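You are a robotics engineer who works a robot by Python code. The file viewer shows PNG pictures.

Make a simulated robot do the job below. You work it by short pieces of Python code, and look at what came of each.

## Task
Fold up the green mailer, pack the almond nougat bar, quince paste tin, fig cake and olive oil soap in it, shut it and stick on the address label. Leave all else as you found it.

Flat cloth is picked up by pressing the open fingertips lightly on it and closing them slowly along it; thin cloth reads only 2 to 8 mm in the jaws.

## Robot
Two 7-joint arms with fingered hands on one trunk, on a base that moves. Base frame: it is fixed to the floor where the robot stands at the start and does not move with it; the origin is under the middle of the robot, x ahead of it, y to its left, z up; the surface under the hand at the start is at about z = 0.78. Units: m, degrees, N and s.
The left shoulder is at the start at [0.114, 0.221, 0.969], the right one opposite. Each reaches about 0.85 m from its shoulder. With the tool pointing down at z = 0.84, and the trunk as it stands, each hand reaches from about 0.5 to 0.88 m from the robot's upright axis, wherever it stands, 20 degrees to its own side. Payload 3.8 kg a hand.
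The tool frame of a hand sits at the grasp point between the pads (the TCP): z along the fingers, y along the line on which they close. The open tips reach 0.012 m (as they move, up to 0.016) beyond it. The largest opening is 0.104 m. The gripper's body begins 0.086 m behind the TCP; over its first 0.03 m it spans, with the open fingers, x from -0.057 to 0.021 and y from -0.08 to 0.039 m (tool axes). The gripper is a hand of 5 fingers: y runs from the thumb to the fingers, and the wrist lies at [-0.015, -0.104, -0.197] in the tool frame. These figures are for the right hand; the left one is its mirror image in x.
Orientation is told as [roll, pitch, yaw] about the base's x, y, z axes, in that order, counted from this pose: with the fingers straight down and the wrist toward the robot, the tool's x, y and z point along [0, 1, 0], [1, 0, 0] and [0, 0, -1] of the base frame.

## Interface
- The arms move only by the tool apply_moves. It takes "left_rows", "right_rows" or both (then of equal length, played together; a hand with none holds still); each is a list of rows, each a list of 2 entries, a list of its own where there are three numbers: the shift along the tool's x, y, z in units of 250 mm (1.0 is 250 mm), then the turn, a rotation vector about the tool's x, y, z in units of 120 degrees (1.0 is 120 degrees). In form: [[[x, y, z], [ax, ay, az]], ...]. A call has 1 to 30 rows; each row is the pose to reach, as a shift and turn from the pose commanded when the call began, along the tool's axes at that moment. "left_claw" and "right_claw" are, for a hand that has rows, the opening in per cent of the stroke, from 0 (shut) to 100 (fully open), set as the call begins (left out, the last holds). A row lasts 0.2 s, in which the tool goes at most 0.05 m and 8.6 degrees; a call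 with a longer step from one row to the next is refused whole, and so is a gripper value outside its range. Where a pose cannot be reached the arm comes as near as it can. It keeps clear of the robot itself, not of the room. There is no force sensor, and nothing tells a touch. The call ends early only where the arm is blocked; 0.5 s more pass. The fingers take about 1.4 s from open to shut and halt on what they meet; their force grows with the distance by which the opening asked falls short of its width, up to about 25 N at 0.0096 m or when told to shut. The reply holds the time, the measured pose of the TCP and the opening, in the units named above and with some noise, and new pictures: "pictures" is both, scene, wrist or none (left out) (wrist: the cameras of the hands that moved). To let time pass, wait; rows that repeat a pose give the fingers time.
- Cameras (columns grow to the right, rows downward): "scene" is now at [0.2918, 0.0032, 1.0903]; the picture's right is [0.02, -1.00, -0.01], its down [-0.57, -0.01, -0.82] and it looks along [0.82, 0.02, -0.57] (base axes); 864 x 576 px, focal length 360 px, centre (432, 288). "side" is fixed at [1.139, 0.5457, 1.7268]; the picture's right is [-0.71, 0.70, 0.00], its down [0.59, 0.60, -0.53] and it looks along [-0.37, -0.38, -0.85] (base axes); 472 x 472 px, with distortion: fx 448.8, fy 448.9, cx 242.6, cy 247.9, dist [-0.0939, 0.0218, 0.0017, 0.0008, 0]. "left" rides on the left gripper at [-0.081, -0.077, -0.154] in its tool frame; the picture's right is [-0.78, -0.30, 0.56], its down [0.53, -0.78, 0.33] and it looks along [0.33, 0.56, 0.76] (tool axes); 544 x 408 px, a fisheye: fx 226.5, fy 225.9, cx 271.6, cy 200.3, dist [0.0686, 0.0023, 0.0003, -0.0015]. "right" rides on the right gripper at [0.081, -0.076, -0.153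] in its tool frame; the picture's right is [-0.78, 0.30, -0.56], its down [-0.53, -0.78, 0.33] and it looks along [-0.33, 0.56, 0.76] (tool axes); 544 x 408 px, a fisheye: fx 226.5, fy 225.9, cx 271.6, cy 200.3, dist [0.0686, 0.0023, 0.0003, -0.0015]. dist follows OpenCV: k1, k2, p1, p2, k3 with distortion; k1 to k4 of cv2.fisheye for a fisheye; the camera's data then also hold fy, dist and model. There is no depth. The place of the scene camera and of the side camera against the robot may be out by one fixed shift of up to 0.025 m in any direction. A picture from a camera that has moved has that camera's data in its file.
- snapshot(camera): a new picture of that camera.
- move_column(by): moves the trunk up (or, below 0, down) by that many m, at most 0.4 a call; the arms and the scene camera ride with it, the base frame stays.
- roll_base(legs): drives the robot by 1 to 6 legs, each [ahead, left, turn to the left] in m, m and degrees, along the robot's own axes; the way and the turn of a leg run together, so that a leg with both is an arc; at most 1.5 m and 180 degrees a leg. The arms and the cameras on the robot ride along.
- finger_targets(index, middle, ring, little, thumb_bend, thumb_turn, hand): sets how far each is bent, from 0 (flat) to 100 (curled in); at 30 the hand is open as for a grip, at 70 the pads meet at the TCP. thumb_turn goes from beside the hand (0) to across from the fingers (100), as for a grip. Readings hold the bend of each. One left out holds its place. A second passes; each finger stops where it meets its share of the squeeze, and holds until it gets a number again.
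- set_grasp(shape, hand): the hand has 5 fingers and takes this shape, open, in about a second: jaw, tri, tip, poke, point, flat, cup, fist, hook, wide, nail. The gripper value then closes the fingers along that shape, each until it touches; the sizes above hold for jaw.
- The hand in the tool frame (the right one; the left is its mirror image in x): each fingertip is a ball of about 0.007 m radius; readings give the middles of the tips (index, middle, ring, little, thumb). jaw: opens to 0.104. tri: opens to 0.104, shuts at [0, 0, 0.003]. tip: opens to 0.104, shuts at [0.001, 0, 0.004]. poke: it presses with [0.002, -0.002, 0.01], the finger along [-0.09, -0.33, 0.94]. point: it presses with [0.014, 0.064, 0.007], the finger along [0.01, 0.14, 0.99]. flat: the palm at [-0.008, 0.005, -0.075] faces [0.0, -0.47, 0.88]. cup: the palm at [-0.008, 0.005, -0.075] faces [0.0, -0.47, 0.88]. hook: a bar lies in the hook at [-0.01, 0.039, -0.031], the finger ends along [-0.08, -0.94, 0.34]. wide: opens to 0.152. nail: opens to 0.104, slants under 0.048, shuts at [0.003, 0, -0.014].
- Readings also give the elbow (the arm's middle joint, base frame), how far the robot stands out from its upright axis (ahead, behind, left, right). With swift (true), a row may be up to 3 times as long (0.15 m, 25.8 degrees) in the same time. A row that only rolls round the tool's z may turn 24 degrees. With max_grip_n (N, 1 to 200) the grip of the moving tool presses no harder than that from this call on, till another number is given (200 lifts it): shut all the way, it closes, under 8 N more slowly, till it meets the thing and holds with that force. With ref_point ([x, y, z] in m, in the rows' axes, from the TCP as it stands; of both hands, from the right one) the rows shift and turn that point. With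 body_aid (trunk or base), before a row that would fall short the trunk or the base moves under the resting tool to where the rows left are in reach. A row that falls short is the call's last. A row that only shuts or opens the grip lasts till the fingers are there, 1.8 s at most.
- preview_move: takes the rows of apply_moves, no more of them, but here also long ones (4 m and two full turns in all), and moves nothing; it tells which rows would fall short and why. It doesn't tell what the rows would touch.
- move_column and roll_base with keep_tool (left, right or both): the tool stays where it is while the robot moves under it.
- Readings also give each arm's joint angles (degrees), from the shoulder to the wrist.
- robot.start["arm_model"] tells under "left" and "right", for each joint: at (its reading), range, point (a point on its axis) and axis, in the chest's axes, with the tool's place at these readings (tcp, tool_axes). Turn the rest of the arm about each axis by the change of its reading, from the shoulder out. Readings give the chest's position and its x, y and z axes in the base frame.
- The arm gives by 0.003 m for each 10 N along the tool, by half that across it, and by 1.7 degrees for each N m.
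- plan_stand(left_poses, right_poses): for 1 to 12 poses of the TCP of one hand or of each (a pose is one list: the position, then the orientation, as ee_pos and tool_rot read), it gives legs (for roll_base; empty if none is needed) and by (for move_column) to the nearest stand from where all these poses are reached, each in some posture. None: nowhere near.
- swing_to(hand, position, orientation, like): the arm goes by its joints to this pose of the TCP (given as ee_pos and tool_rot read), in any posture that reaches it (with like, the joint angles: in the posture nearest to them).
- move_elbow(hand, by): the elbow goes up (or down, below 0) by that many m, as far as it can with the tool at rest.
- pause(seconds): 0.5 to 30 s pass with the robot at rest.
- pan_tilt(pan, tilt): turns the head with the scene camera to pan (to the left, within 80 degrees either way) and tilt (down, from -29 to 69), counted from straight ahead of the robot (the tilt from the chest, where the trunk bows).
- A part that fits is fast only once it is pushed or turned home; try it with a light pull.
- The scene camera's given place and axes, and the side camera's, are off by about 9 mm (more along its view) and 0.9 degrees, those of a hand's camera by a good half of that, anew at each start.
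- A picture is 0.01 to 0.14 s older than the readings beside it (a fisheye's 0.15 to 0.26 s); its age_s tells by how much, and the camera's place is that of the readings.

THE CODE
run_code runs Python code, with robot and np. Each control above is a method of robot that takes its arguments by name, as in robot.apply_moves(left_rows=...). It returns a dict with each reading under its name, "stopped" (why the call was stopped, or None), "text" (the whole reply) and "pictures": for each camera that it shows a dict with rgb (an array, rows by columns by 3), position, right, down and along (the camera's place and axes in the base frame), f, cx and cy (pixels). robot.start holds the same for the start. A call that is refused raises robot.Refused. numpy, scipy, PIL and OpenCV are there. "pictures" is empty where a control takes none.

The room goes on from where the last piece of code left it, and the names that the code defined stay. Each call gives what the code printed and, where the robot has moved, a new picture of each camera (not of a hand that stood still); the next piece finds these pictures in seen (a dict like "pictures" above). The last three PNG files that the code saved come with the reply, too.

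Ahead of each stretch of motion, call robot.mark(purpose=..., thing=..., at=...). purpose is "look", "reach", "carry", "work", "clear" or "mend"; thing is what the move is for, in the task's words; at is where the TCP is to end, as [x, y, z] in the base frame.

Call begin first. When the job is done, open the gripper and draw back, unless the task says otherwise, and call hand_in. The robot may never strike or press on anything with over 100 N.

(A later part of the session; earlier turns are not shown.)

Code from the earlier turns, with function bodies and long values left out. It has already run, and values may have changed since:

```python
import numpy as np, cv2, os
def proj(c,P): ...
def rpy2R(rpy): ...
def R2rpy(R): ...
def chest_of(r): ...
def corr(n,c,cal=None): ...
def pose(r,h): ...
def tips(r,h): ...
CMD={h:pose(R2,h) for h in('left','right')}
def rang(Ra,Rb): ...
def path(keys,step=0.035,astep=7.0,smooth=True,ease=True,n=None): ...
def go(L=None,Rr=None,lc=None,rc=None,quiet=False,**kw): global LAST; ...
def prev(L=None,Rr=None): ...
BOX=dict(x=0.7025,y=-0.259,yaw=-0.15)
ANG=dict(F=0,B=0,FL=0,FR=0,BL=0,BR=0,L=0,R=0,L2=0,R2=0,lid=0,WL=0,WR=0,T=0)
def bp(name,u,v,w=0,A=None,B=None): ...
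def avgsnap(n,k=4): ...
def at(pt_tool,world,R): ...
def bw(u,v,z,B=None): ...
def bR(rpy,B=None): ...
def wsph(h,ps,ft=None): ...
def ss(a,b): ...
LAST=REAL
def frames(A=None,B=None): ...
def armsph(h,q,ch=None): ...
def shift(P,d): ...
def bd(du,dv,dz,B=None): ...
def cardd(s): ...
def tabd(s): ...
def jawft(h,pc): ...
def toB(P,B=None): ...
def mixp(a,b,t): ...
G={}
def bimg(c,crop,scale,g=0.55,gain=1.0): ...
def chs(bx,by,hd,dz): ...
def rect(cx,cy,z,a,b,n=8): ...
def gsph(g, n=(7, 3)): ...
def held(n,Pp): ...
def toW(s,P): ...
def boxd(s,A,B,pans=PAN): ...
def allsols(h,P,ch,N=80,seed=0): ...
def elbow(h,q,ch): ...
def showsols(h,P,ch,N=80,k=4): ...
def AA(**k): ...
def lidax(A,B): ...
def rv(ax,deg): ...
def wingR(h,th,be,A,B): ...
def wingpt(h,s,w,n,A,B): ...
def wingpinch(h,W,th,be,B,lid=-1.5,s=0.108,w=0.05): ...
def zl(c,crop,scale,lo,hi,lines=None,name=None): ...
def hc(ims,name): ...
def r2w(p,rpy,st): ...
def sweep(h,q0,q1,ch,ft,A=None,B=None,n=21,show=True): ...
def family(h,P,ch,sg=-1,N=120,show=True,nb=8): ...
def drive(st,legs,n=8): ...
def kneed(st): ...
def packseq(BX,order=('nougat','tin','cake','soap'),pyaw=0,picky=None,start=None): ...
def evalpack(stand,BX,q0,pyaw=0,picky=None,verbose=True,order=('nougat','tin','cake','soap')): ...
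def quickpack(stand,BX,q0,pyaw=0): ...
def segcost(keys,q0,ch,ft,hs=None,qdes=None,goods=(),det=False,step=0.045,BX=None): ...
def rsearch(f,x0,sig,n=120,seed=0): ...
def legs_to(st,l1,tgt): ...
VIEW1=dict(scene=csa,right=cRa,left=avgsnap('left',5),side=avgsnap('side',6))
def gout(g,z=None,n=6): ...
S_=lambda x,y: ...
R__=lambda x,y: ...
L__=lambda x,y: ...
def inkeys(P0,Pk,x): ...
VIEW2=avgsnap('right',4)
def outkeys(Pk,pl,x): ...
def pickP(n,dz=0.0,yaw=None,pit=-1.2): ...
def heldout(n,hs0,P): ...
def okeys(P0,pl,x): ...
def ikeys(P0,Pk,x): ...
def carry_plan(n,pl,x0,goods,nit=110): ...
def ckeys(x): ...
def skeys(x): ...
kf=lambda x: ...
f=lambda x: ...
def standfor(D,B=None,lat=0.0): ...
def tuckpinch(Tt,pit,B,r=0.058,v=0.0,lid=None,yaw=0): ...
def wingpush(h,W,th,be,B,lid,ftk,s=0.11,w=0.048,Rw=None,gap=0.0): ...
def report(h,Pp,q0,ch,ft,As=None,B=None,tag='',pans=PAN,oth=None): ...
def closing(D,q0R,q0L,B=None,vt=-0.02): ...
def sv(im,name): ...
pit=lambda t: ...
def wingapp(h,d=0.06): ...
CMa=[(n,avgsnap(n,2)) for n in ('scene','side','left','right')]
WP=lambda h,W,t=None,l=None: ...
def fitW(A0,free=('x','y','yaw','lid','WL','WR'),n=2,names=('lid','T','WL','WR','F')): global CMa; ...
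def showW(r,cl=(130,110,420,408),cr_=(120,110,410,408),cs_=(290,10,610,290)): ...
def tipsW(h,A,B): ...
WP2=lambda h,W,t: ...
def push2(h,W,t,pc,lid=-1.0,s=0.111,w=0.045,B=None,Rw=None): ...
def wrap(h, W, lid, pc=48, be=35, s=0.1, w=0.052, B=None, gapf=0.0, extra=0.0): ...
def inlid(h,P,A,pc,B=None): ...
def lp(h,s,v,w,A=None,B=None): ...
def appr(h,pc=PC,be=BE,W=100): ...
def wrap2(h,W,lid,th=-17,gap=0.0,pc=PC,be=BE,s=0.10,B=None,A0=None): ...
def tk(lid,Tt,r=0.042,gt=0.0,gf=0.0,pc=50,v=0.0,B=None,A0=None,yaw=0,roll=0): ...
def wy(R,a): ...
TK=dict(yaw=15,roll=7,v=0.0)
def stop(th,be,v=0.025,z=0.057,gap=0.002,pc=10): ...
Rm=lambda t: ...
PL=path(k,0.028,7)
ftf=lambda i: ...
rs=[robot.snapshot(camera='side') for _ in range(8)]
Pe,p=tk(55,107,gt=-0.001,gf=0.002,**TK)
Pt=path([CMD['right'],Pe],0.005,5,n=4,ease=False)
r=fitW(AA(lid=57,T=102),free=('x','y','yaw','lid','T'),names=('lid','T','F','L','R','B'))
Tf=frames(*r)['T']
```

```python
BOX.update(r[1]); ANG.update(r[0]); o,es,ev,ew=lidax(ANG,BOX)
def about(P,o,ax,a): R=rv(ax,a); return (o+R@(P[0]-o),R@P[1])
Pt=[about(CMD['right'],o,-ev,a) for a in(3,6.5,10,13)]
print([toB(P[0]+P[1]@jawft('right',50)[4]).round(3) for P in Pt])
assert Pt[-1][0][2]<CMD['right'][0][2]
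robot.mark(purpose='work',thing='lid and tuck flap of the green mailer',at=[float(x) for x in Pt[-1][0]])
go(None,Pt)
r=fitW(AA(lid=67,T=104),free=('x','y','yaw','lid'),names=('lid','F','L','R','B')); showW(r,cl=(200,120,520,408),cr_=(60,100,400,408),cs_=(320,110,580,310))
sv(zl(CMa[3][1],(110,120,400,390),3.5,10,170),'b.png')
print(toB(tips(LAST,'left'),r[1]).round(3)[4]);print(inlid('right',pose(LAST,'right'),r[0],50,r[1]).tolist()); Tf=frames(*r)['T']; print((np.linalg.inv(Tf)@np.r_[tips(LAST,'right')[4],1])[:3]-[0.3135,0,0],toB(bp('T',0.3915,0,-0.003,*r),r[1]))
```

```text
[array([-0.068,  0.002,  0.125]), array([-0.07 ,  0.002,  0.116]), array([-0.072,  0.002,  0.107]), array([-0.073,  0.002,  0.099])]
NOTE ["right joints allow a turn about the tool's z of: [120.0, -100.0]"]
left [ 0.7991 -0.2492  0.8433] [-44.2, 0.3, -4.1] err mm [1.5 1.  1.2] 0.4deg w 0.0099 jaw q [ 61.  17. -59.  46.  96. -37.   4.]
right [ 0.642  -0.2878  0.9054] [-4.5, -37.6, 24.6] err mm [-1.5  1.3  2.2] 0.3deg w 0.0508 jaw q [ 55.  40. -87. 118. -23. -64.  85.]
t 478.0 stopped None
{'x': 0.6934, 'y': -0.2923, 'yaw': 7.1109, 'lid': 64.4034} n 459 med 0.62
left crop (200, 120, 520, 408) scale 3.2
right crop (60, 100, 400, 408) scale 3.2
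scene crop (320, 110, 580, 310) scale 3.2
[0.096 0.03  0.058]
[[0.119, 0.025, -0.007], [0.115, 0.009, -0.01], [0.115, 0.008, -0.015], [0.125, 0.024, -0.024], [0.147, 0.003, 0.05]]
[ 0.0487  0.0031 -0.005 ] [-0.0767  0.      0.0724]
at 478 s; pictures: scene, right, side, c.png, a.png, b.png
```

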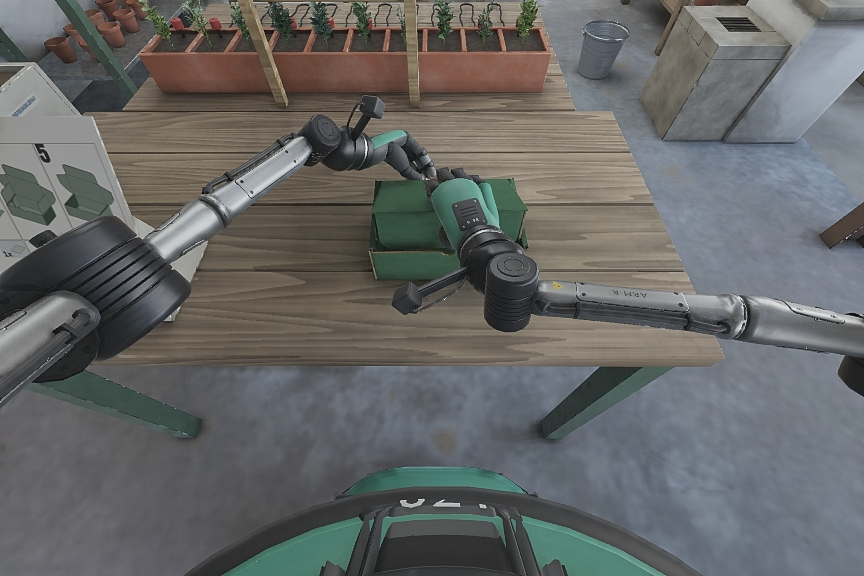

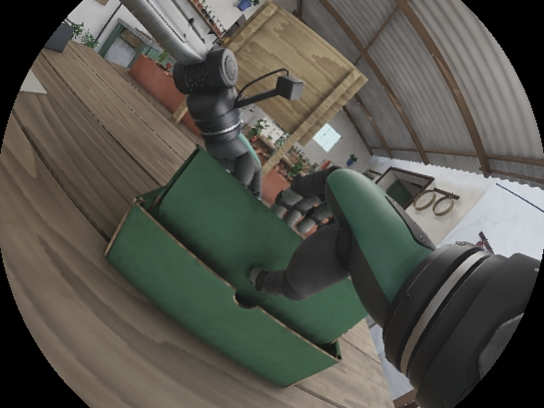

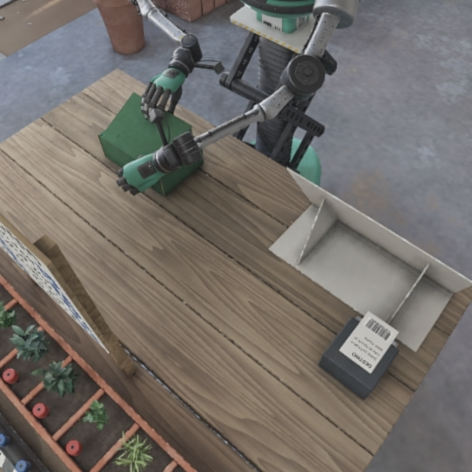

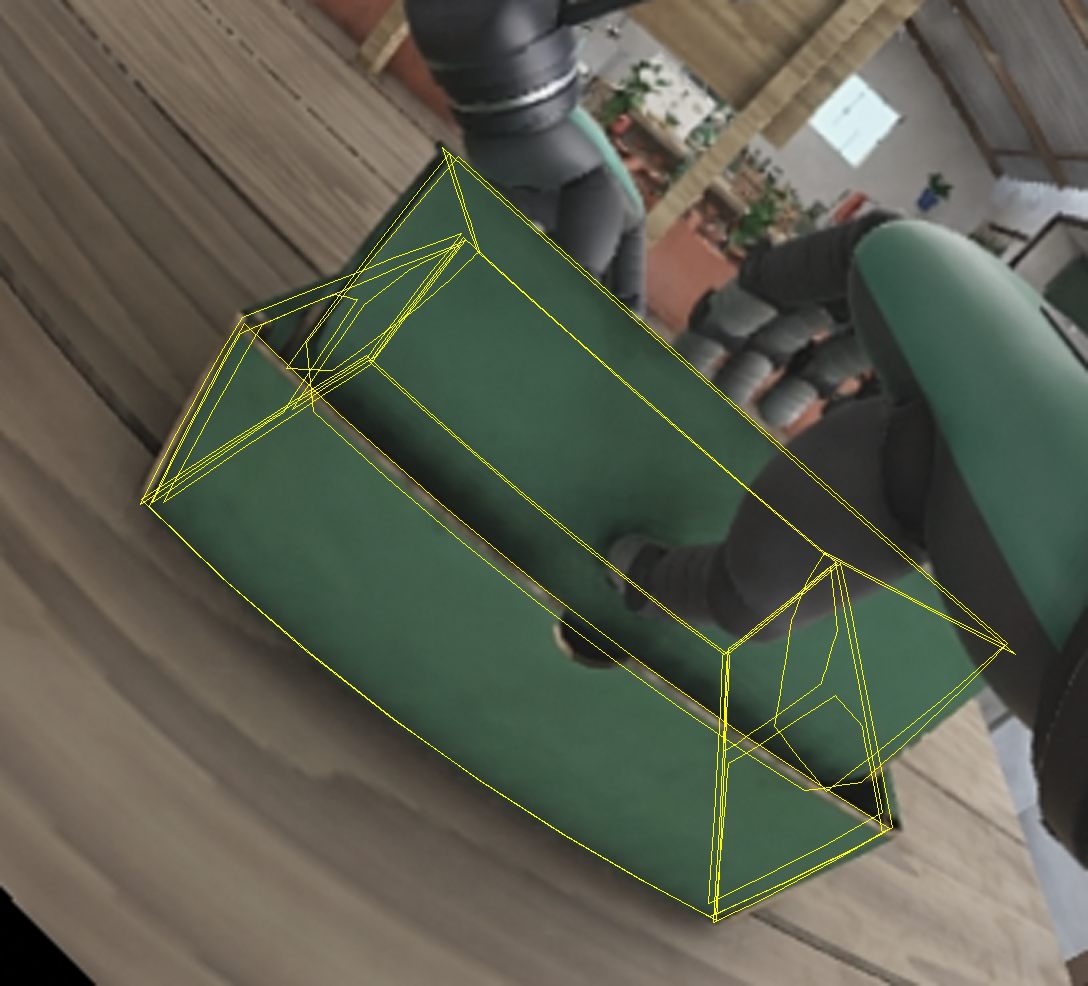

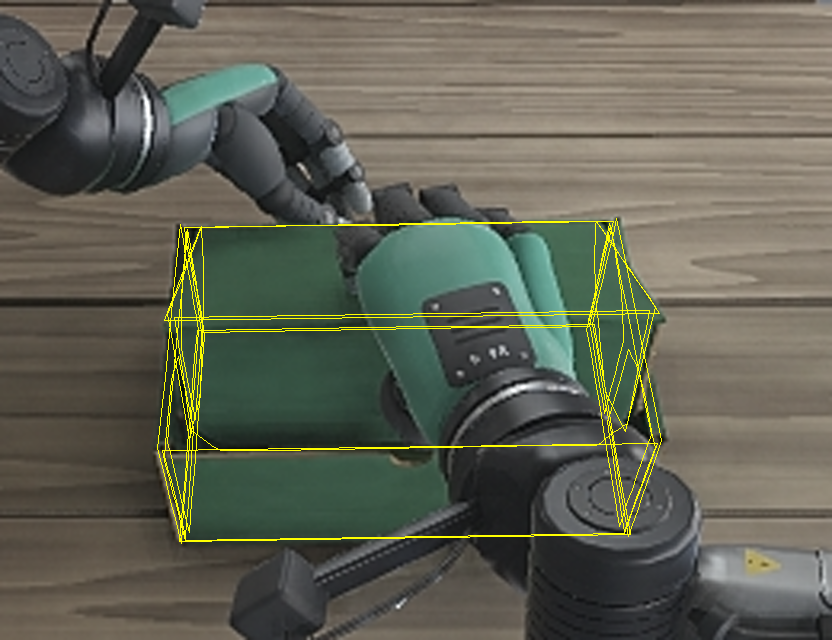

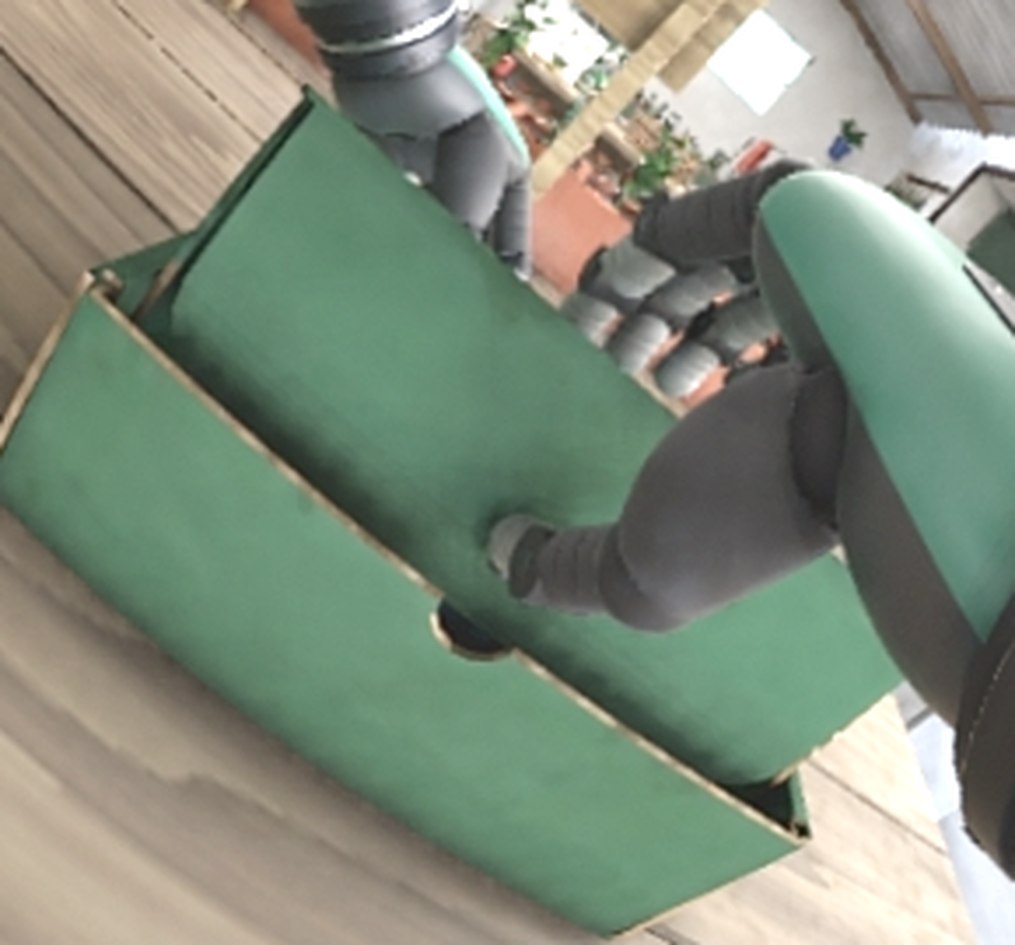

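```python
BOX.update(r[1]); ANG.update(r[0])
def desc(x,d=0):
    if isinstance(x,dict): return {k:(desc(v) if k!='rgb' else v.shape) for k,v in x.items() if k in('rgb','position','scene','side','left','right') }
    if isinstance(x,(list,tuple)): return [desc(v) for v in x]
    return x
print(desc(VIEW1)); print(desc(VIEW2)); print(G)
sv(zl(avgsnap('side',8),(300,270,440,410),7,10,230),'a.png')
```

```text
{'scene': {'position': array([0.311 , 0.2812, 1.288 ]), 'right': array([ 0.4801, -0.8772,  0.001 ]), 'rgb': (576, 864, 3)}, 'right': {'position': array([0.6021, 0.0315, 1.1217]), 'right': array([ 0.8305, -0.0057,  0.5569]), 'rgb': (408, 544, 3)}, 'left': {'position': array([0.374 , 0.7464, 1.3005]), 'right': array([ 0.1728, -0.9798,  0.1006]), 'rgb': (408, 544, 3)}, 'side': {'position': array([1.139 , 0.5457, 1.7268]), 'right': array([-0.7149,  0.6992,  0.    ]), 'rgb': (472, 472, 3)}}
{'position': array([0.7399, 0.24  , 0.986 ]), 'right': array([0.6597, 0.5083, 0.5535]), 'rgb': (408, 544, 3)}
{'disp': array([0.7475, 0.491 , 6.2   , 0.108 , 0.117 , 0.075 ])}
at 478 s; pictures: a.png
```

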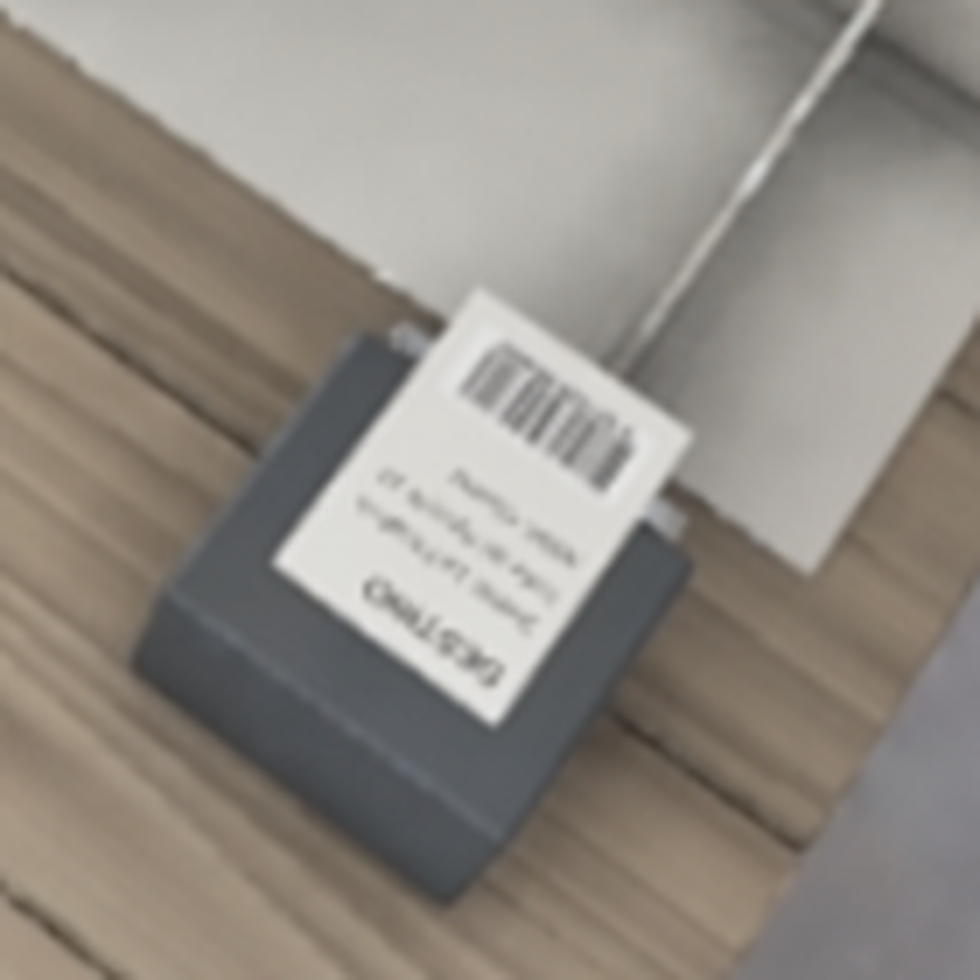

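```python
c=VIEW2; uv=proj(corr('right',c),np.array([[0.72,0.49,0.83]])); print(uv)
u,v=np.ravel(uv).astype(int); sv(zl(c,(max(0,u-110),max(0,v-80),u+110,v+90),5,10,230),'a.png')
c=VIEW1['left']; uv=proj(corr('left',c),np.array([[0.72,0.49,0.83]])); print(uv)
u,v=np.ravel(uv).astype(int); sv(zl(c,(max(0,u-110),max(0,v-90),u+110,v+90),5,10,230),'b.png')
c=VIEW1['scene']; sv(bimg(c,(150,60,650,400),2.2,0.8),'c.png')
```

```text
[[291.2819 119.0715]]
[[369.2945 264.5648]]
at 478 s; pictures: a.png, b.png, c.png
```

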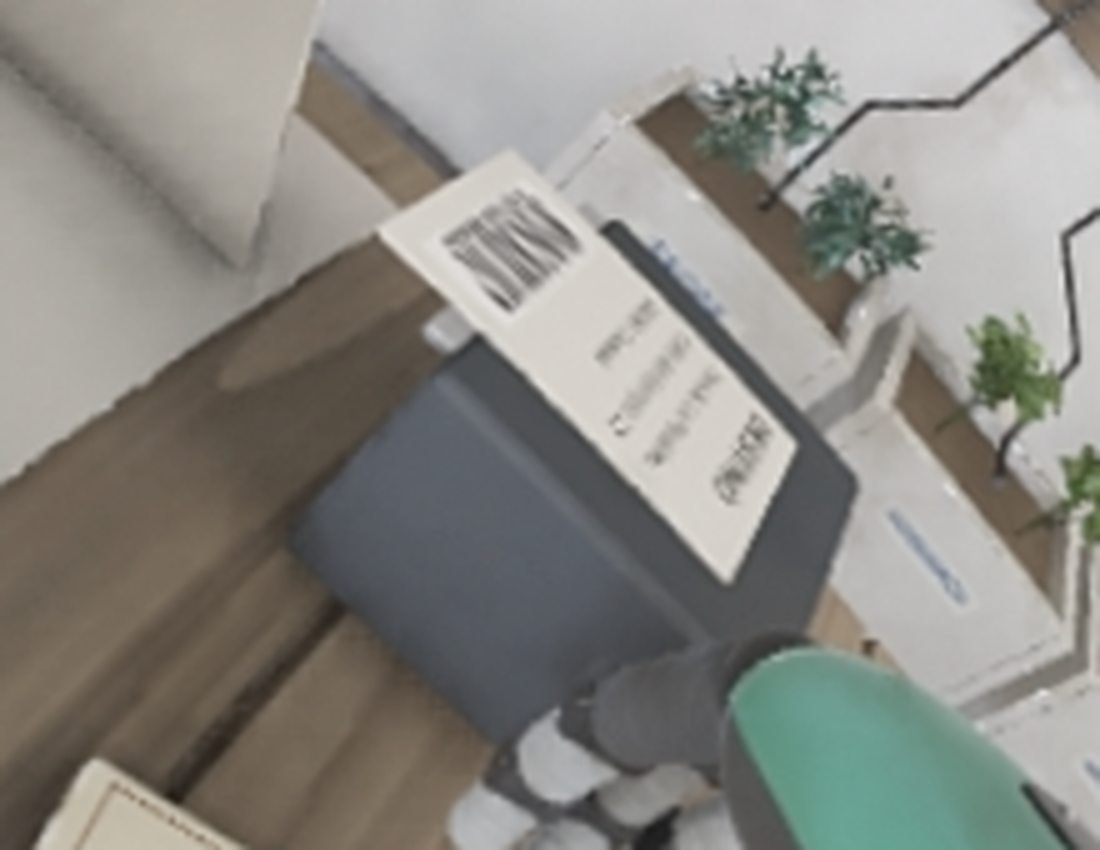

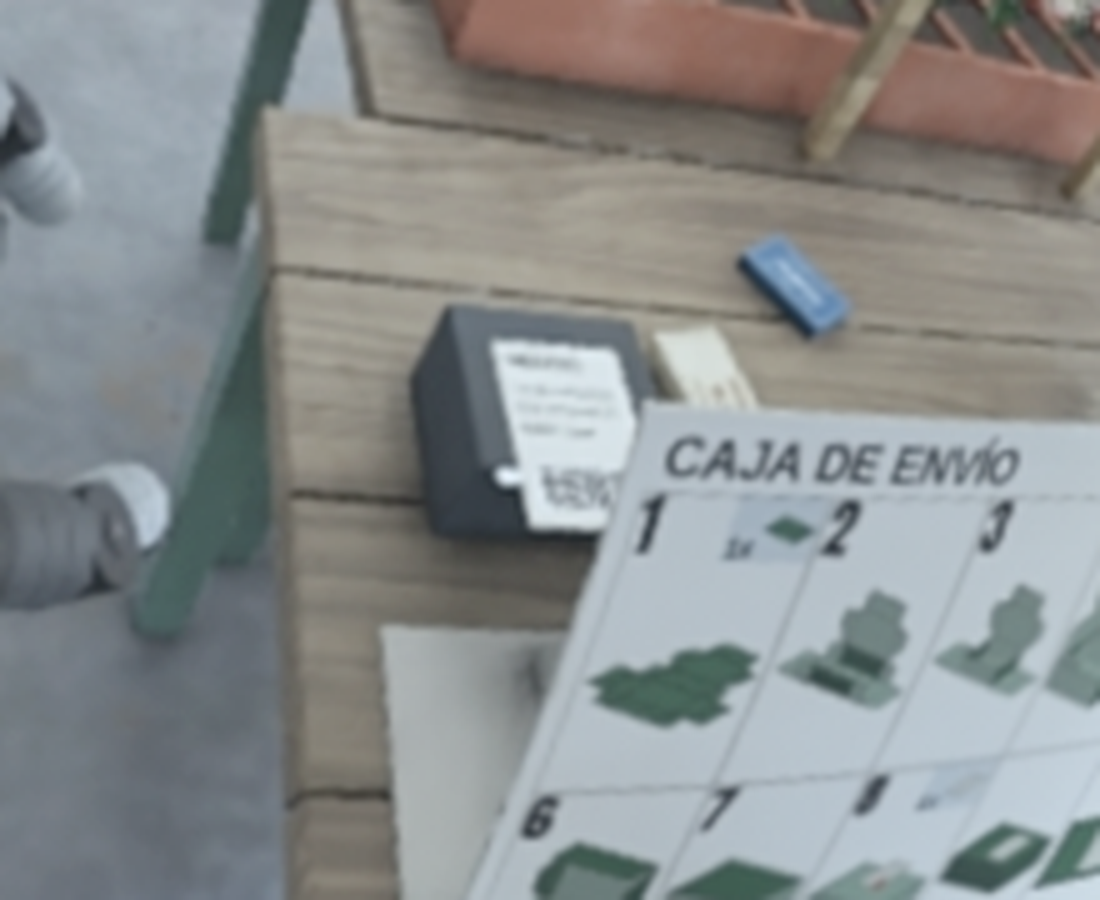

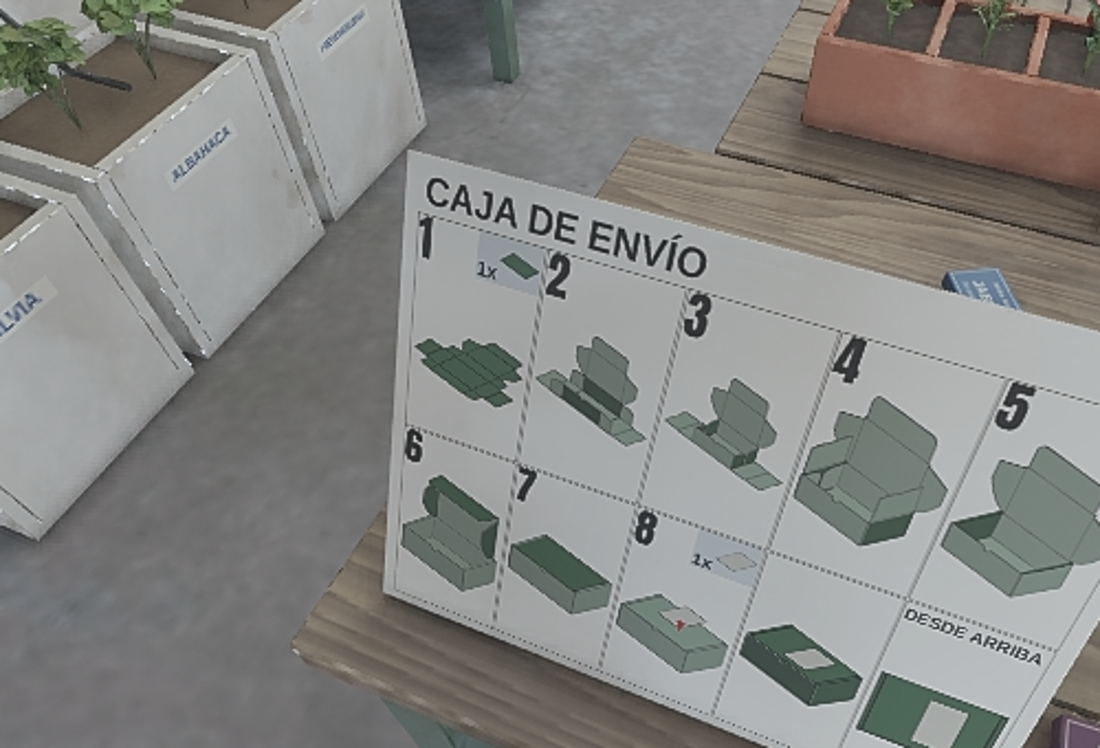

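```python
Rz=lambda a:rv(np.array([0,0,1.]),a); Ry=lambda a:rv(np.array([0,1.,0]),a)
LAB=dict(c=np.array([0.718,0.488,0.856]),yaw=6.2,L=0.1165,W=0.0775)
def lw(u,v,z=0,L=None):
    L=L or LAB; return L['c']+Rz(L['yaw'])@np.array([u,v,z])
def pickR(psi,t,L=None): return Rz((L or LAB)['yaw']-psi)@rpy2R([0,-(90-t),0])
def placeR(psi,al,B=None): return Rz((B or BOX)['yaw'])@Ry(al)@Rz(-psi)@rpy2R([0,-90,0])
print('now',np.round(LAST['left_joint angles']))
for psi,t in((45,25),(55,22)):
    P=at([0,0,0.003],lw(-0.046,0.02),pickR(psi,t))
    for st in((0.12,0.45,0,0.197),(0.14,0.55,6,0.197),(0.15,0.6,-10,0.197)):
        print('pick',psi,t,st); family('left',P,chs(*st),N=60,nb=4)
    P=(bw(-0.035,0.02,0.13),placeR(psi,25)); print('place',R2rpy(P[1]).round()); family('left',P,chest_of(LAST),N=60,nb=4)
```

```text
now [ 61.  17. -59.  46.  96. -37.   4.]
pick 45 25 (0.12, 0.45, 0, 0.197)
   [  67   41 -115   85  -90  -58  163] m  9 elb [0.36 0.84 1.08]
   [   5    3   -6   85  121  -38 -116] m 26 elb [0.18 0.68 0.91]
   [   5    0   -2   85  115  -41 -114] m 23 elb [0.18 0.67 0.91]
   [   5   -8    5   85  105  -47 -111] m 15 elb [0.18 0.64 0.91]
pick 45 25 (0.14, 0.55, 6, 0.197)
   [  80   12 -137   80  -65  -70  157] m 10 elb [0.42 0.84 1.1 ]
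   [  63   23 -110   80  -85  -53  152] m 20 elb [0.37 0.88 1.04]
   [  37   23  -73   80 -119  -32  159] m 13 elb [0.29 0.88 0.97]
   [   5  -14  -10   80  107  -38 -120] m  9 elb [0.19 0.7  0.92]
pick 45 25 (0.15, 0.6, -10, 0.197)
   [  81   22 -138   91  -56  -80  148] m  9 elb [0.5  0.85 1.11]
   [ 40  35 -82  91 -91 -48 137] m 35 elb [0.39 0.93 0.99]
   [  12   23  -44   91 -130  -24  151] m 21 elb [0.29 0.89 0.93]
   [  -4  -13   -5   91  115  -30 -128] m 10 elb [0.19 0.75 0.91]
place [-45. -65.   7.]
   [  -1    1  -13   95  130  -29 -109] m 24 elb [ 0.15 -0.11  0.91]
   [  -2   -4   -8   95  121  -33 -103] m 19 elb [ 0.15 -0.14  0.91]
   [  -2   -8   -6   95  115  -36 -101] m 15 elb [ 0.15 -0.15  0.91]
   [ -3 -12  -2  96 109 -40 -98] m 11 elb [ 0.15 -0.17  0.91]
pick 55 22 (0.12, 0.45, 0, 0.197)
   [  33   38  -61   75 -153  -42 -160] m 11 elb [0.28 0.83 0.99]
   [  11    4   -3   75  121  -52 -114] m 27 elb [0.21 0.69 0.91]
   [  11   -2    4   75  112  -57 -111] m 21 elb [0.21 0.66 0.91]
   [  12   -6    9   75  106  -61 -110] m 17 elb [0.22 0.64 0.91]
pick 55 22 (0.14, 0.55, 6, 0.197)
   [  13   -6  -15   72  118  -45 -120] m 17 elb [0.22 0.74 0.92]
   [  12  -10  -10   72  111  -49 -118] m 13 elb [0.22 0.72 0.92]
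   [  12  -11   -9   72  110  -49 -118] m 12 elb [0.22 0.72 0.92]
   [  11  -15   -4   72  104  -52 -116] m  8 elb [0.22 0.7  0.92]
pick 55 22 (0.15, 0.6, -10, 0.197)
   [  65   34 -115   85  -86  -62  155] m 17 elb [0.46 0.91 1.06]
   [  50   37  -94   85 -100  -51  156] m 16 elb [0.42 0.93 1.02]
   [  30   34  -66   85 -124  -37  164] m  8 elb [0.36 0.93 0.97]
   [   1   -7   -5   85  117  -40 -123] m 16 elb [0.23 0.77 0.91]
place [-55. -65.   7.]
   [  28   36  -59   89 -138  -37 -161] m 11 elb [0.25 0.05 0.97]
   [  27   36  -58   89 -139  -37 -160] m 12 elb [0.25 0.05 0.97]
   [   4    4  -13   89  133  -38 -103] m 27 elb [ 0.18 -0.09  0.91]
   [  2  -8  -2  89 115 -47 -94] m 15 elb [ 0.18 -0.15  0.91]
at 478 s; pictures: none, as the robot has not moved
```

```python
print(LAST['text'])
ch=chest_of(LAST); qR=np.array(LAST['right_joint angles']); qL=np.array(LAST['left_joint angles'])
def lidpress(lid,p,s=0.12,v=0.024,gf=0.0,pc=50,yaw=15,roll=7,B=None):
    B=B or BOX; A=AA(lid=lid); f=jawft('right',pc); o,es,ev,ew=lidax(A,B); R=bR([0,-p,0],B)@bR([0,0,0],B).T@bR([roll,0,yaw],B)
    P=at(f[0],o+s*es+v*ev,R); d=max((P[0]+f@R.T-o)[:4]@ew); return shift(P,-ew*(d+0.010+gf))
for p in(36,38,40): print(p,rang(lidpress(66,p)[1],CMD['right'][1]),(lidpress(66,p)[0]-CMD['right'][0]).round(4))
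sq=[(67.5,34),(69.5,28),(72.5,22),(77,17),(82,13),(86,11),(89,10),(91,10)]
Pt=[lidpress(l,p) for l,p in sq]
Q=report('right',Pt,qR,ch,jawft('right',50),[AA(lid=l,T=90) for l,p in sq],pans=['F','L','R'])
print([toB(P[0]+P[1]@jawft('right',50)[4]).round(3).tolist() for P in Pt]); print([toB(P[0]+P[1]@jawft('right',50)[1]).round(4).tolist() for P in Pt[-2:]])
```

```text
time_s: 478.0
left_ee_pos: [0.7991, -0.2492, 0.8433]
left_tool_rot: [-44.2, 0.3, -4.1]
left_grip_width: 0.0099
left_shape: jaw
left_bend: [66.0, 66.0, 66.0, 66.0, 66.0, 100.0]
left_fingertips: [[-0.0057, 0.0122, 0.0043], [0.0116, 0.0118, 0.0045], [0.027, 0.0132, 0.0009], [0.0419, 0.0149, -0.0124], [0.0005, -0.0144, 0.004]]
left_joint angles: [60.7, 16.8, -59.2, 45.7, 96.3, -37.2, 3.8]
left_elbow: [0.395, -0.0275, 1.0492]
right_ee_pos: [0.642, -0.2878, 0.9054]
right_tool_rot: [-4.5, -37.6, 24.6]
right_grip_width: 0.0508
right_shape: jaw
right_bend: [50.0, 50.0, 50.0, 50.0, 51.0, 100.0]
right_fingertips: [[0.0057, 0.0328, 0.0056], [-0.011, 0.0326, 0.0042], [-0.0287, 0.0342, -0.0002], [-0.0428, 0.0365, -0.0116], [-0.0004, -0.0321, 0.003]]
right_joint angles: [55.2, 40.4, -86.7, 118.5, -23.1, -63.8, 84.8]
right_elbow: [0.406, -0.6924, 1.0452]
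right joints allow a turn about the tool's z of: [120.0, -100.0]
trunk travel left (down, up): [-0.275, 0.182]
robot x, y, heading: [0.1424, -0.3329, 6.2]
stands out: [0.718, 0.361, 0.359, 0.446]
chest position: [0.1398, -0.3334, 1.2024]
chest axes: [[0.9902, 0.1082, -0.0885], [-0.1087, 0.9941, -0.0001], [0.0879, 0.0098, 0.9961]]
head pan, tilt: [0.1, 51.9]
36 3.5680102051732074 [-0.0031 -0.0003  0.0037]
38 1.8600291304513115 [-0.0026 -0.0002  0.0028]
40 1.4793140178352926 [-0.002  -0.0001  0.002 ]
           r n 8 err 0.000 jm  24(j4) q6min 63 dq 10 box 0.010 F card 0.40 [ 63  40 -83 115  21 -63  71] [ 0.43 -0.69  1.07]
[[-0.08, 0.001, 0.103], [-0.086, 0.001, 0.105], [-0.091, 0.001, 0.105], [-0.096, 0.001, 0.101], [-0.1, 0.001, 0.096], [-0.102, 0.001, 0.091], [-0.103, 0.001, 0.086], [-0.103, 0.001, 0.082]]
[[-0.0358, 0.0081, 0.0945], [-0.0362, 0.0081, 0.0905]]
at 478 s; pictures: none, as the robot has not moved
```

```python
h='left'; PTL=(np.array([0.56,-0.07,1.13]),pickR(50,32)); Rm=lambda t:mixp(CMD[h],PTL,t)[1]
k=[CMD[h],(CMD[h][0]+bd(0.010,0.018,0.028),Rm(0.05)),(bw(0.075,0.12,0.18),Rm(0.35)),PTL]
PL=path(k,0.042,7.5); PL=[CMD[h]]*2+PL
Ptt=Pt+[Pt[-1]]*(len(PL)-len(Pt))
Q=report(h,PL,qL,ch,jawft(h,10),[AA(lid=66,T=100)]*len(PL)); print(Q.round().astype(int)[::2])
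print([(round(float(d),3),n) for d,n in[boxd(wsph(h,P,jawft(h,10)),AA(lid=66),BOX) for i,P in enumerate(PL)]][:7]); print(min(ss(wsph(h,P,jawft(h,10)),wsph('right',P2))[0] for P,P2 in zip(PL,Ptt)))
r=prev(PL,Ptt)
for st in drive((0.1424,-0.333,6.2,0.197),[[0.05,0.79,0]],8):
    Pw=r2w(Rz(-6.2)@(PTL[0]-[0.1424,-0.333,0]),[0,0,0],st)[0]; s=np.vstack([wsph(h,(Pw,PTL[1]),jawft(h,30)),armsph(h,Q[-1],chs(*st))]); print(np.round(st[:2],2),'card %.3f tab %.3f knee %.3f'%(cardd(s).min(),tabd(s).min(),kneed(st)))
```

```text
l n14 err 0.000 jm  17(j4) q6min 21 dq 18 box 0.006 B card 0.11 [-18  58  27 127 137 -33 -64] [0.1  0.14 1.06]
[[ 60  17 -59  46  96 -37   4]
 [ 61  19 -59  49  96 -37   3]
 [ 59  31 -57  66  95 -34   3]
 [ 53  46 -52  87  96 -28  -2]
 [ 41  60 -40 104 109 -22 -20]
 [ 14  69 -12 116 131 -21 -48]
 [-12  63  19 124 138 -28 -62]]
[(0.006, 'B'), (0.006, 'B'), (0.016, 'B'), (0.022, 'B'), (0.036, 'lid'), (0.054, 'lid'), (0.073, 'WL')]
0.09263978602168031
every row is in reach
left fingertips at the last pose, as now bent (base frame): [[0.563, -0.081, 1.138], [0.574, -0.069, 1.138], [0.584, -0.056, 1.141], [0.587, -0.039, 1.149], [0.556, -0.067, 1.117]]
right fingertips at the last pose, as now bent (base frame): [[0.65, -0.273, 0.874], [0.656, -0.289, 0.872], [0.663, -0.304, 0.875], [0.67, -0.319, 0.886], [0.593, -0.303, 0.863]]
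[ 0.14 -0.33] card 0.189 tab 0.320 knee 0.180
[ 0.14 -0.23] card 0.146 tab 0.320 knee 0.176
[ 0.13 -0.14] card 0.102 tab 0.320 knee 0.171
[ 0.13 -0.04] card 0.098 tab 0.320 knee 0.167
[0.12 0.06] card 0.095 tab 0.320 knee 0.162
[0.12 0.16] card 0.092 tab 0.320 knee 0.157
[0.12 0.26] card 0.089 tab 0.320 knee 0.153
[0.11 0.36] card 0.102 tab 0.320 knee 0.148
[0.11 0.46] card 0.171 tab 0.319 knee 0.144
at 478 s; pictures: scene, side
```

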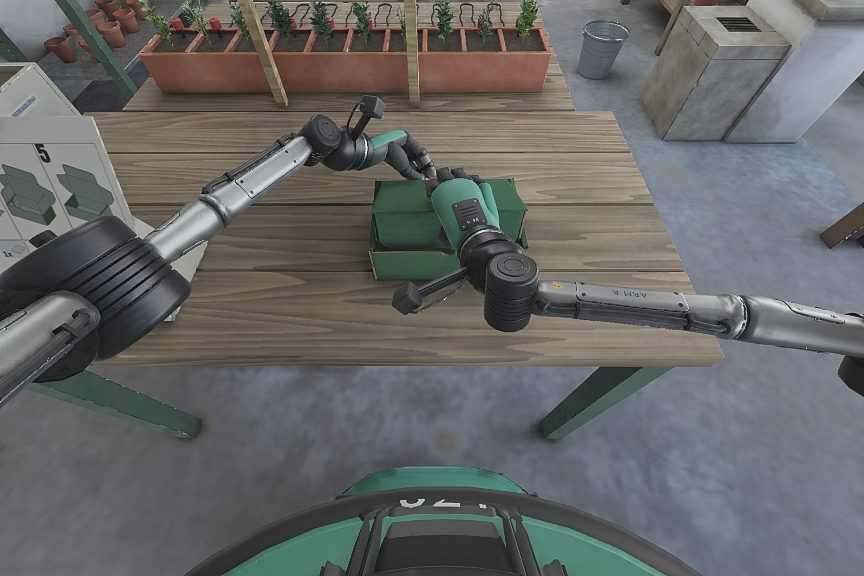

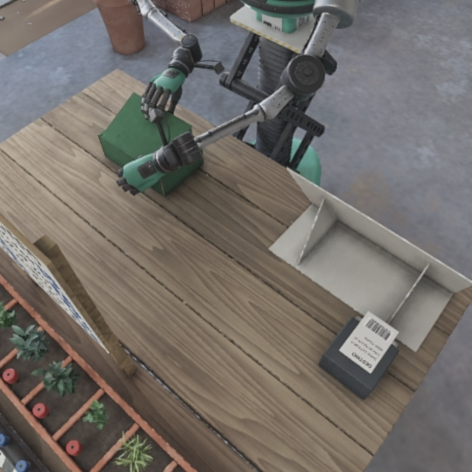

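```python
robot.mark(purpose='work',thing='lid of the green mailer (press shut)',at=[float(x) for x in Pt[-1][0]])
go(None,Pt)
r=fitW(AA(lid=90,T=84),free=('x','y','yaw','lid','B','F'),names=('lid','F','L','R','B')); showW(r,cl=(120,150,520,408),cr_=(60,100,400,408),cs_=(320,110,580,310))
sv(zl(CMa[3][1],(100,120,400,408),3.5,10,170),'b.png')
print(toB(tips(LAST,'right'),r[1]).round(4))
```

```text
NOTE ["right joints allow a turn about the tool's z of: [120.0, -50.0]"]
left [ 0.7978 -0.2486  0.8423] [-44.2, 0.1, -3.9] err mm [0.2 1.6 0.2] 0.3deg w 0.0103 jaw q [ 60.  17. -59.  46.  96. -37.   4.]
right [ 0.6238 -0.2912  0.8727] [4.2, -10.0, 22.4] err mm [2.1 0.5 1.1] 0.4deg w 0.0519 jaw q [ 63.  40. -83. 115.  20. -62.  70.]
t 480.1 stopped None
{'x': 0.6895, 'y': -0.2932, 'yaw': 7.6038, 'lid': 87.0746, 'B': 87.7124, 'F': 85.9254} n 529 med 0.60
left crop (120, 150, 520, 408) scale 3.2
right crop (60, 100, 400, 408) scale 3.2
scene crop (320, 110, 580, 310) scale 3.2
[[-0.0343  0.0251  0.0913]
 [-0.0303  0.0088  0.0914]
 [-0.0247 -0.0083  0.0948]
 [-0.0204 -0.0226  0.1053]
 [-0.097   0.0029  0.0817]]
at 480 s; pictures: scene, right, side, c.png, a.png, b.png
```

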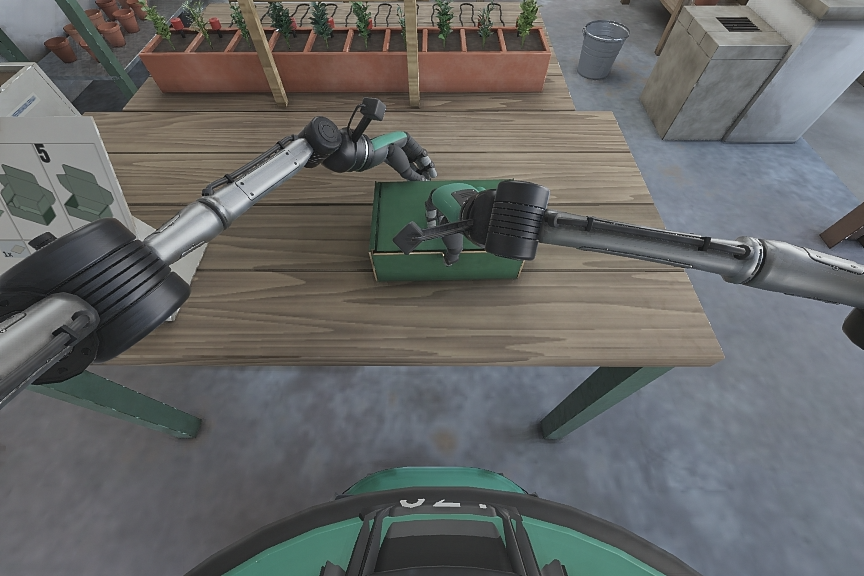

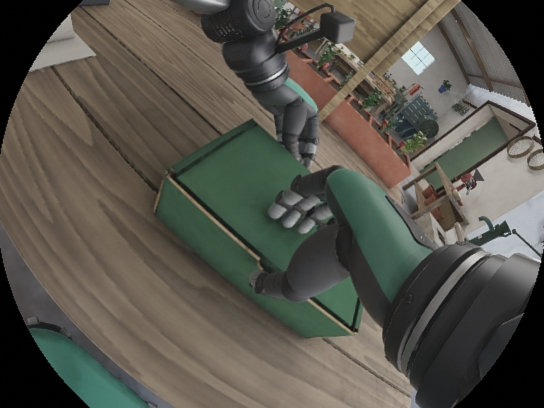

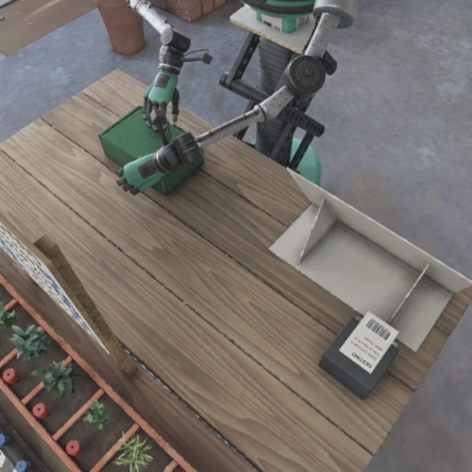

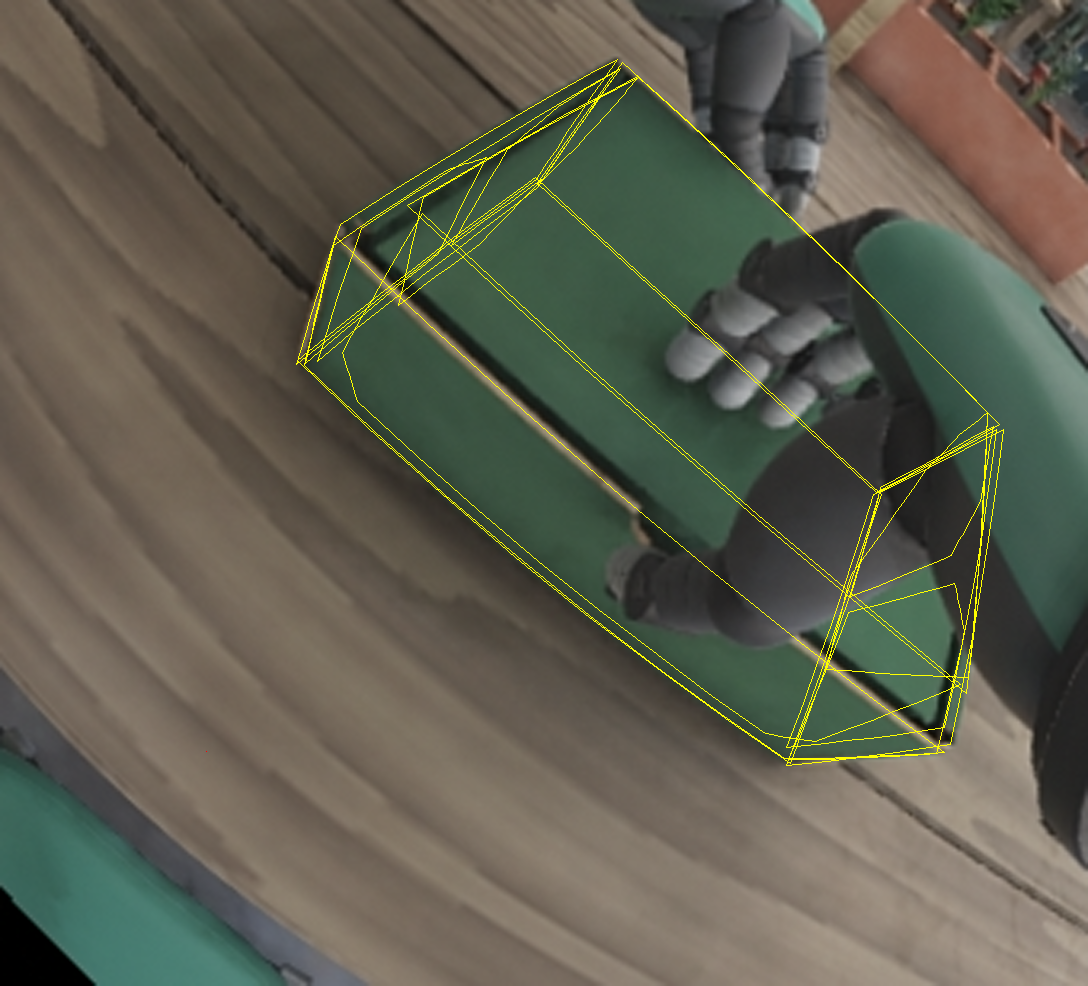

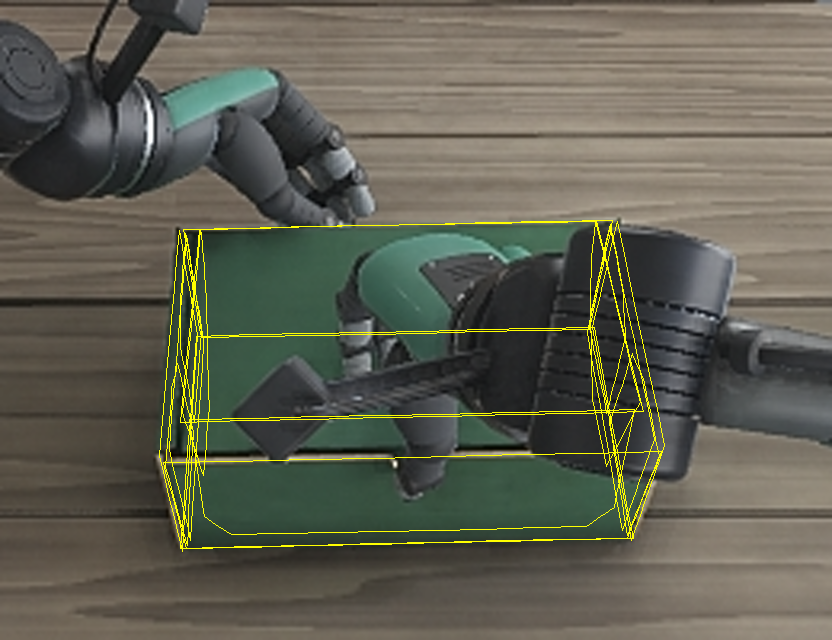

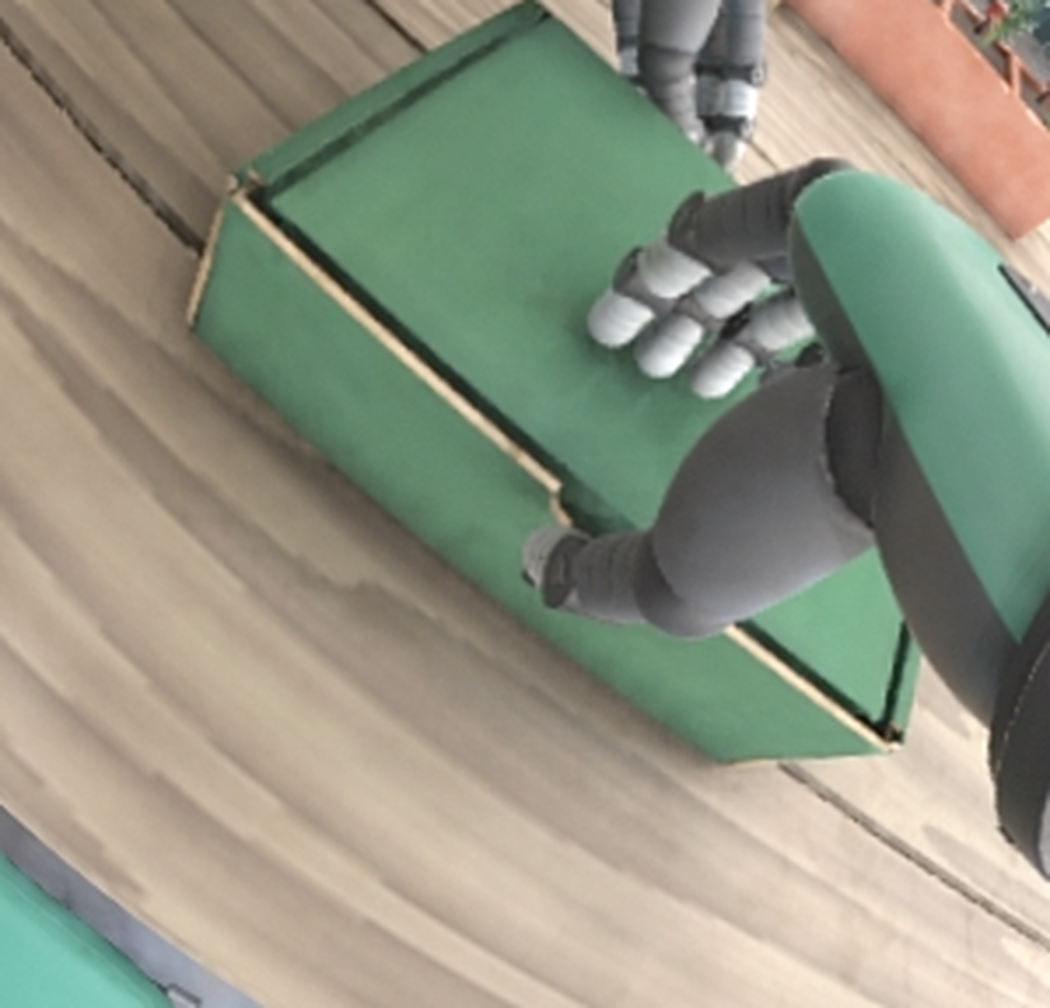

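```python
BOX.update(r[1]); ANG.update(r[0]); ANG.update(lid=90,B=90,F=87.5,T=86); BOX.update(x=0.6895)
ch=chest_of(LAST); qR=np.array(LAST['right_joint angles']); qL=np.array(LAST['left_joint angles'])
h='left'; PTL=(np.array([0.62,-0.07,1.14]),pickR(50,32)); Rm=lambda t:mixp(CMD[h],PTL,t)[1]
k=[CMD[h],(CMD[h][0]+bd(0.010,0.018,0.028),Rm(0.05)),(bw(0.075,0.12,0.18),Rm(0.35)),PTL]
PL=path(k,0.042,7.5)
QL=report(h,PL,qL,ch,jawft(h,10))
h='right'; P0=CMD[h]; PTR=(np.array([0.53,-0.53,0.99]),rpy2R([5,-20,35])); Rm=lambda t:mixp(P0,PTR,t)[1]
Pd=shift(P0,[0,0,-0.0025])
PR=[Pd,Pd,shift(P0,[0,0,0.004])]; PR+=path([PR[-1],(P0[0]+[-0.005,-0.01,0.04],Rm(0.1)),PTR],0.04,7)
QR=report(h,PR,qR,ch,jawft(h,50),pans=['F','L','R']); print(len(PL),len(PR))
ST0=(0.1424,-0.333,6.2,0.197)
def ride(P,st,s0=None):
    s0=s0 or ST0; R=Rz(st[2]-s0[2]); return (np.array([st[0],st[1],0])+R@(P[0]-[s0[0],s0[1],0]),R@P[1])
for st in drive(ST0,[[0.06,0.80,0]],8):
    o=[]
    for h,P,Q in(('left',PTL,QL),('right',PTR,QR)):
        s=np.vstack([wsph(h,ride(P,st),jawft(h,40)),armsph(h,Q[-1],chs(*st))]); o+=[cardd(s).min(),boxd(s,ANG,BOX)[0]]
    print(np.round(st[:2],2),np.round(o,3),'knee %.3f'%kneed(st))
```

```text
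l n12 err 0.000 jm  27(j4) q6min 23 dq 13 box 0.020 B card 0.11 [  6  62   6 117 135 -31 -62] [0.16 0.15 1.06]
           r n12 err 0.012 jm   1(j4) q6min 18 dq 26 box 0.007 F card 0.40 [ 75 111 -87 143  84 -18   3] [ 0.17 -0.84  1.23]
12 12
[ 0.14 -0.33] [0.155 0.266 0.648 0.165] knee 0.180
[ 0.14 -0.23] [0.125 0.321 0.548 0.137] knee 0.174
[ 0.14 -0.13] [0.068 0.394 0.449 0.133] knee 0.169
[ 0.13 -0.03] [0.066 0.476 0.35  0.13 ] knee 0.163
[0.13 0.07] [0.066 0.563 0.252 0.137] knee 0.157
[0.13 0.17] [0.066 0.651 0.158 0.19 ] knee 0.151
[0.12 0.27] [0.067 0.741 0.076 0.267] knee 0.145
[0.12 0.37] [0.09  0.834 0.043 0.35 ] knee 0.140
[0.12 0.47] [0.172 0.928 0.038 0.429] knee 0.134
at 480 s; pictures: none, as the robot has not moved
```

```python
h='right'
for p,rpy in(((0.42,-0.47,0.97),(5,-30,15)),((0.42,-0.46,0.96),(0,-25,25)),((0.44,-0.46,0.97),(5,-35,25))):
    PTR=r2w(p,rpy,ST0); Rm=lambda t:mixp(P0,PTR,t)[1]
    PR=[Pd,Pd,shift(P0,[0,0,0.004])]; PR+=path([PR[-1],(P0[0]+[-0.003,-0.015,0.04],Rm(0.05)),PTR],0.045,7)
    QR=report(h,PR,qR,ch,jawft(h,50),pans=['F','L','R']); o=[]
    for st in drive(ST0,[[0.06,0.80,0]],8):
        s=np.vstack([wsph(h,ride(PTR,st),jawft(h,50)),armsph(h,QR[-1],chs(*st))]); o.append([cardd(s).min(),boxd(s,ANG,BOX)[0]])
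    print(PTR[0].round(3),np.min(o,0).round(3))
```

```text
r n17 err 0.000 jm   7(j4) q6min  2 dq 11 box 0.007 F card 0.40 [ 60 113 -85 110  19  22  69] [ 0.16 -0.83  1.25]
[ 0.611 -0.755  0.97 ] [0.076 0.083]
           r n17 err 0.000 jm   9(j4) q6min  6 dq 34 box 0.007 F card 0.40 [  3 124 -49 108  58  37  39] [ 0.26 -0.8   1.34]
[ 0.61  -0.745  0.96 ] [0.06  0.076]
           r n17 err 0.000 jm  10(j4) q6min  1 dq 12 box 0.007 F card 0.40 [ 50 107 -78 100  23  36  63] [ 0.2  -0.84  1.24]
[ 0.63  -0.743  0.97 ] [0.064 0.075]
at 480 s; pictures: none, as the robot has not moved
```

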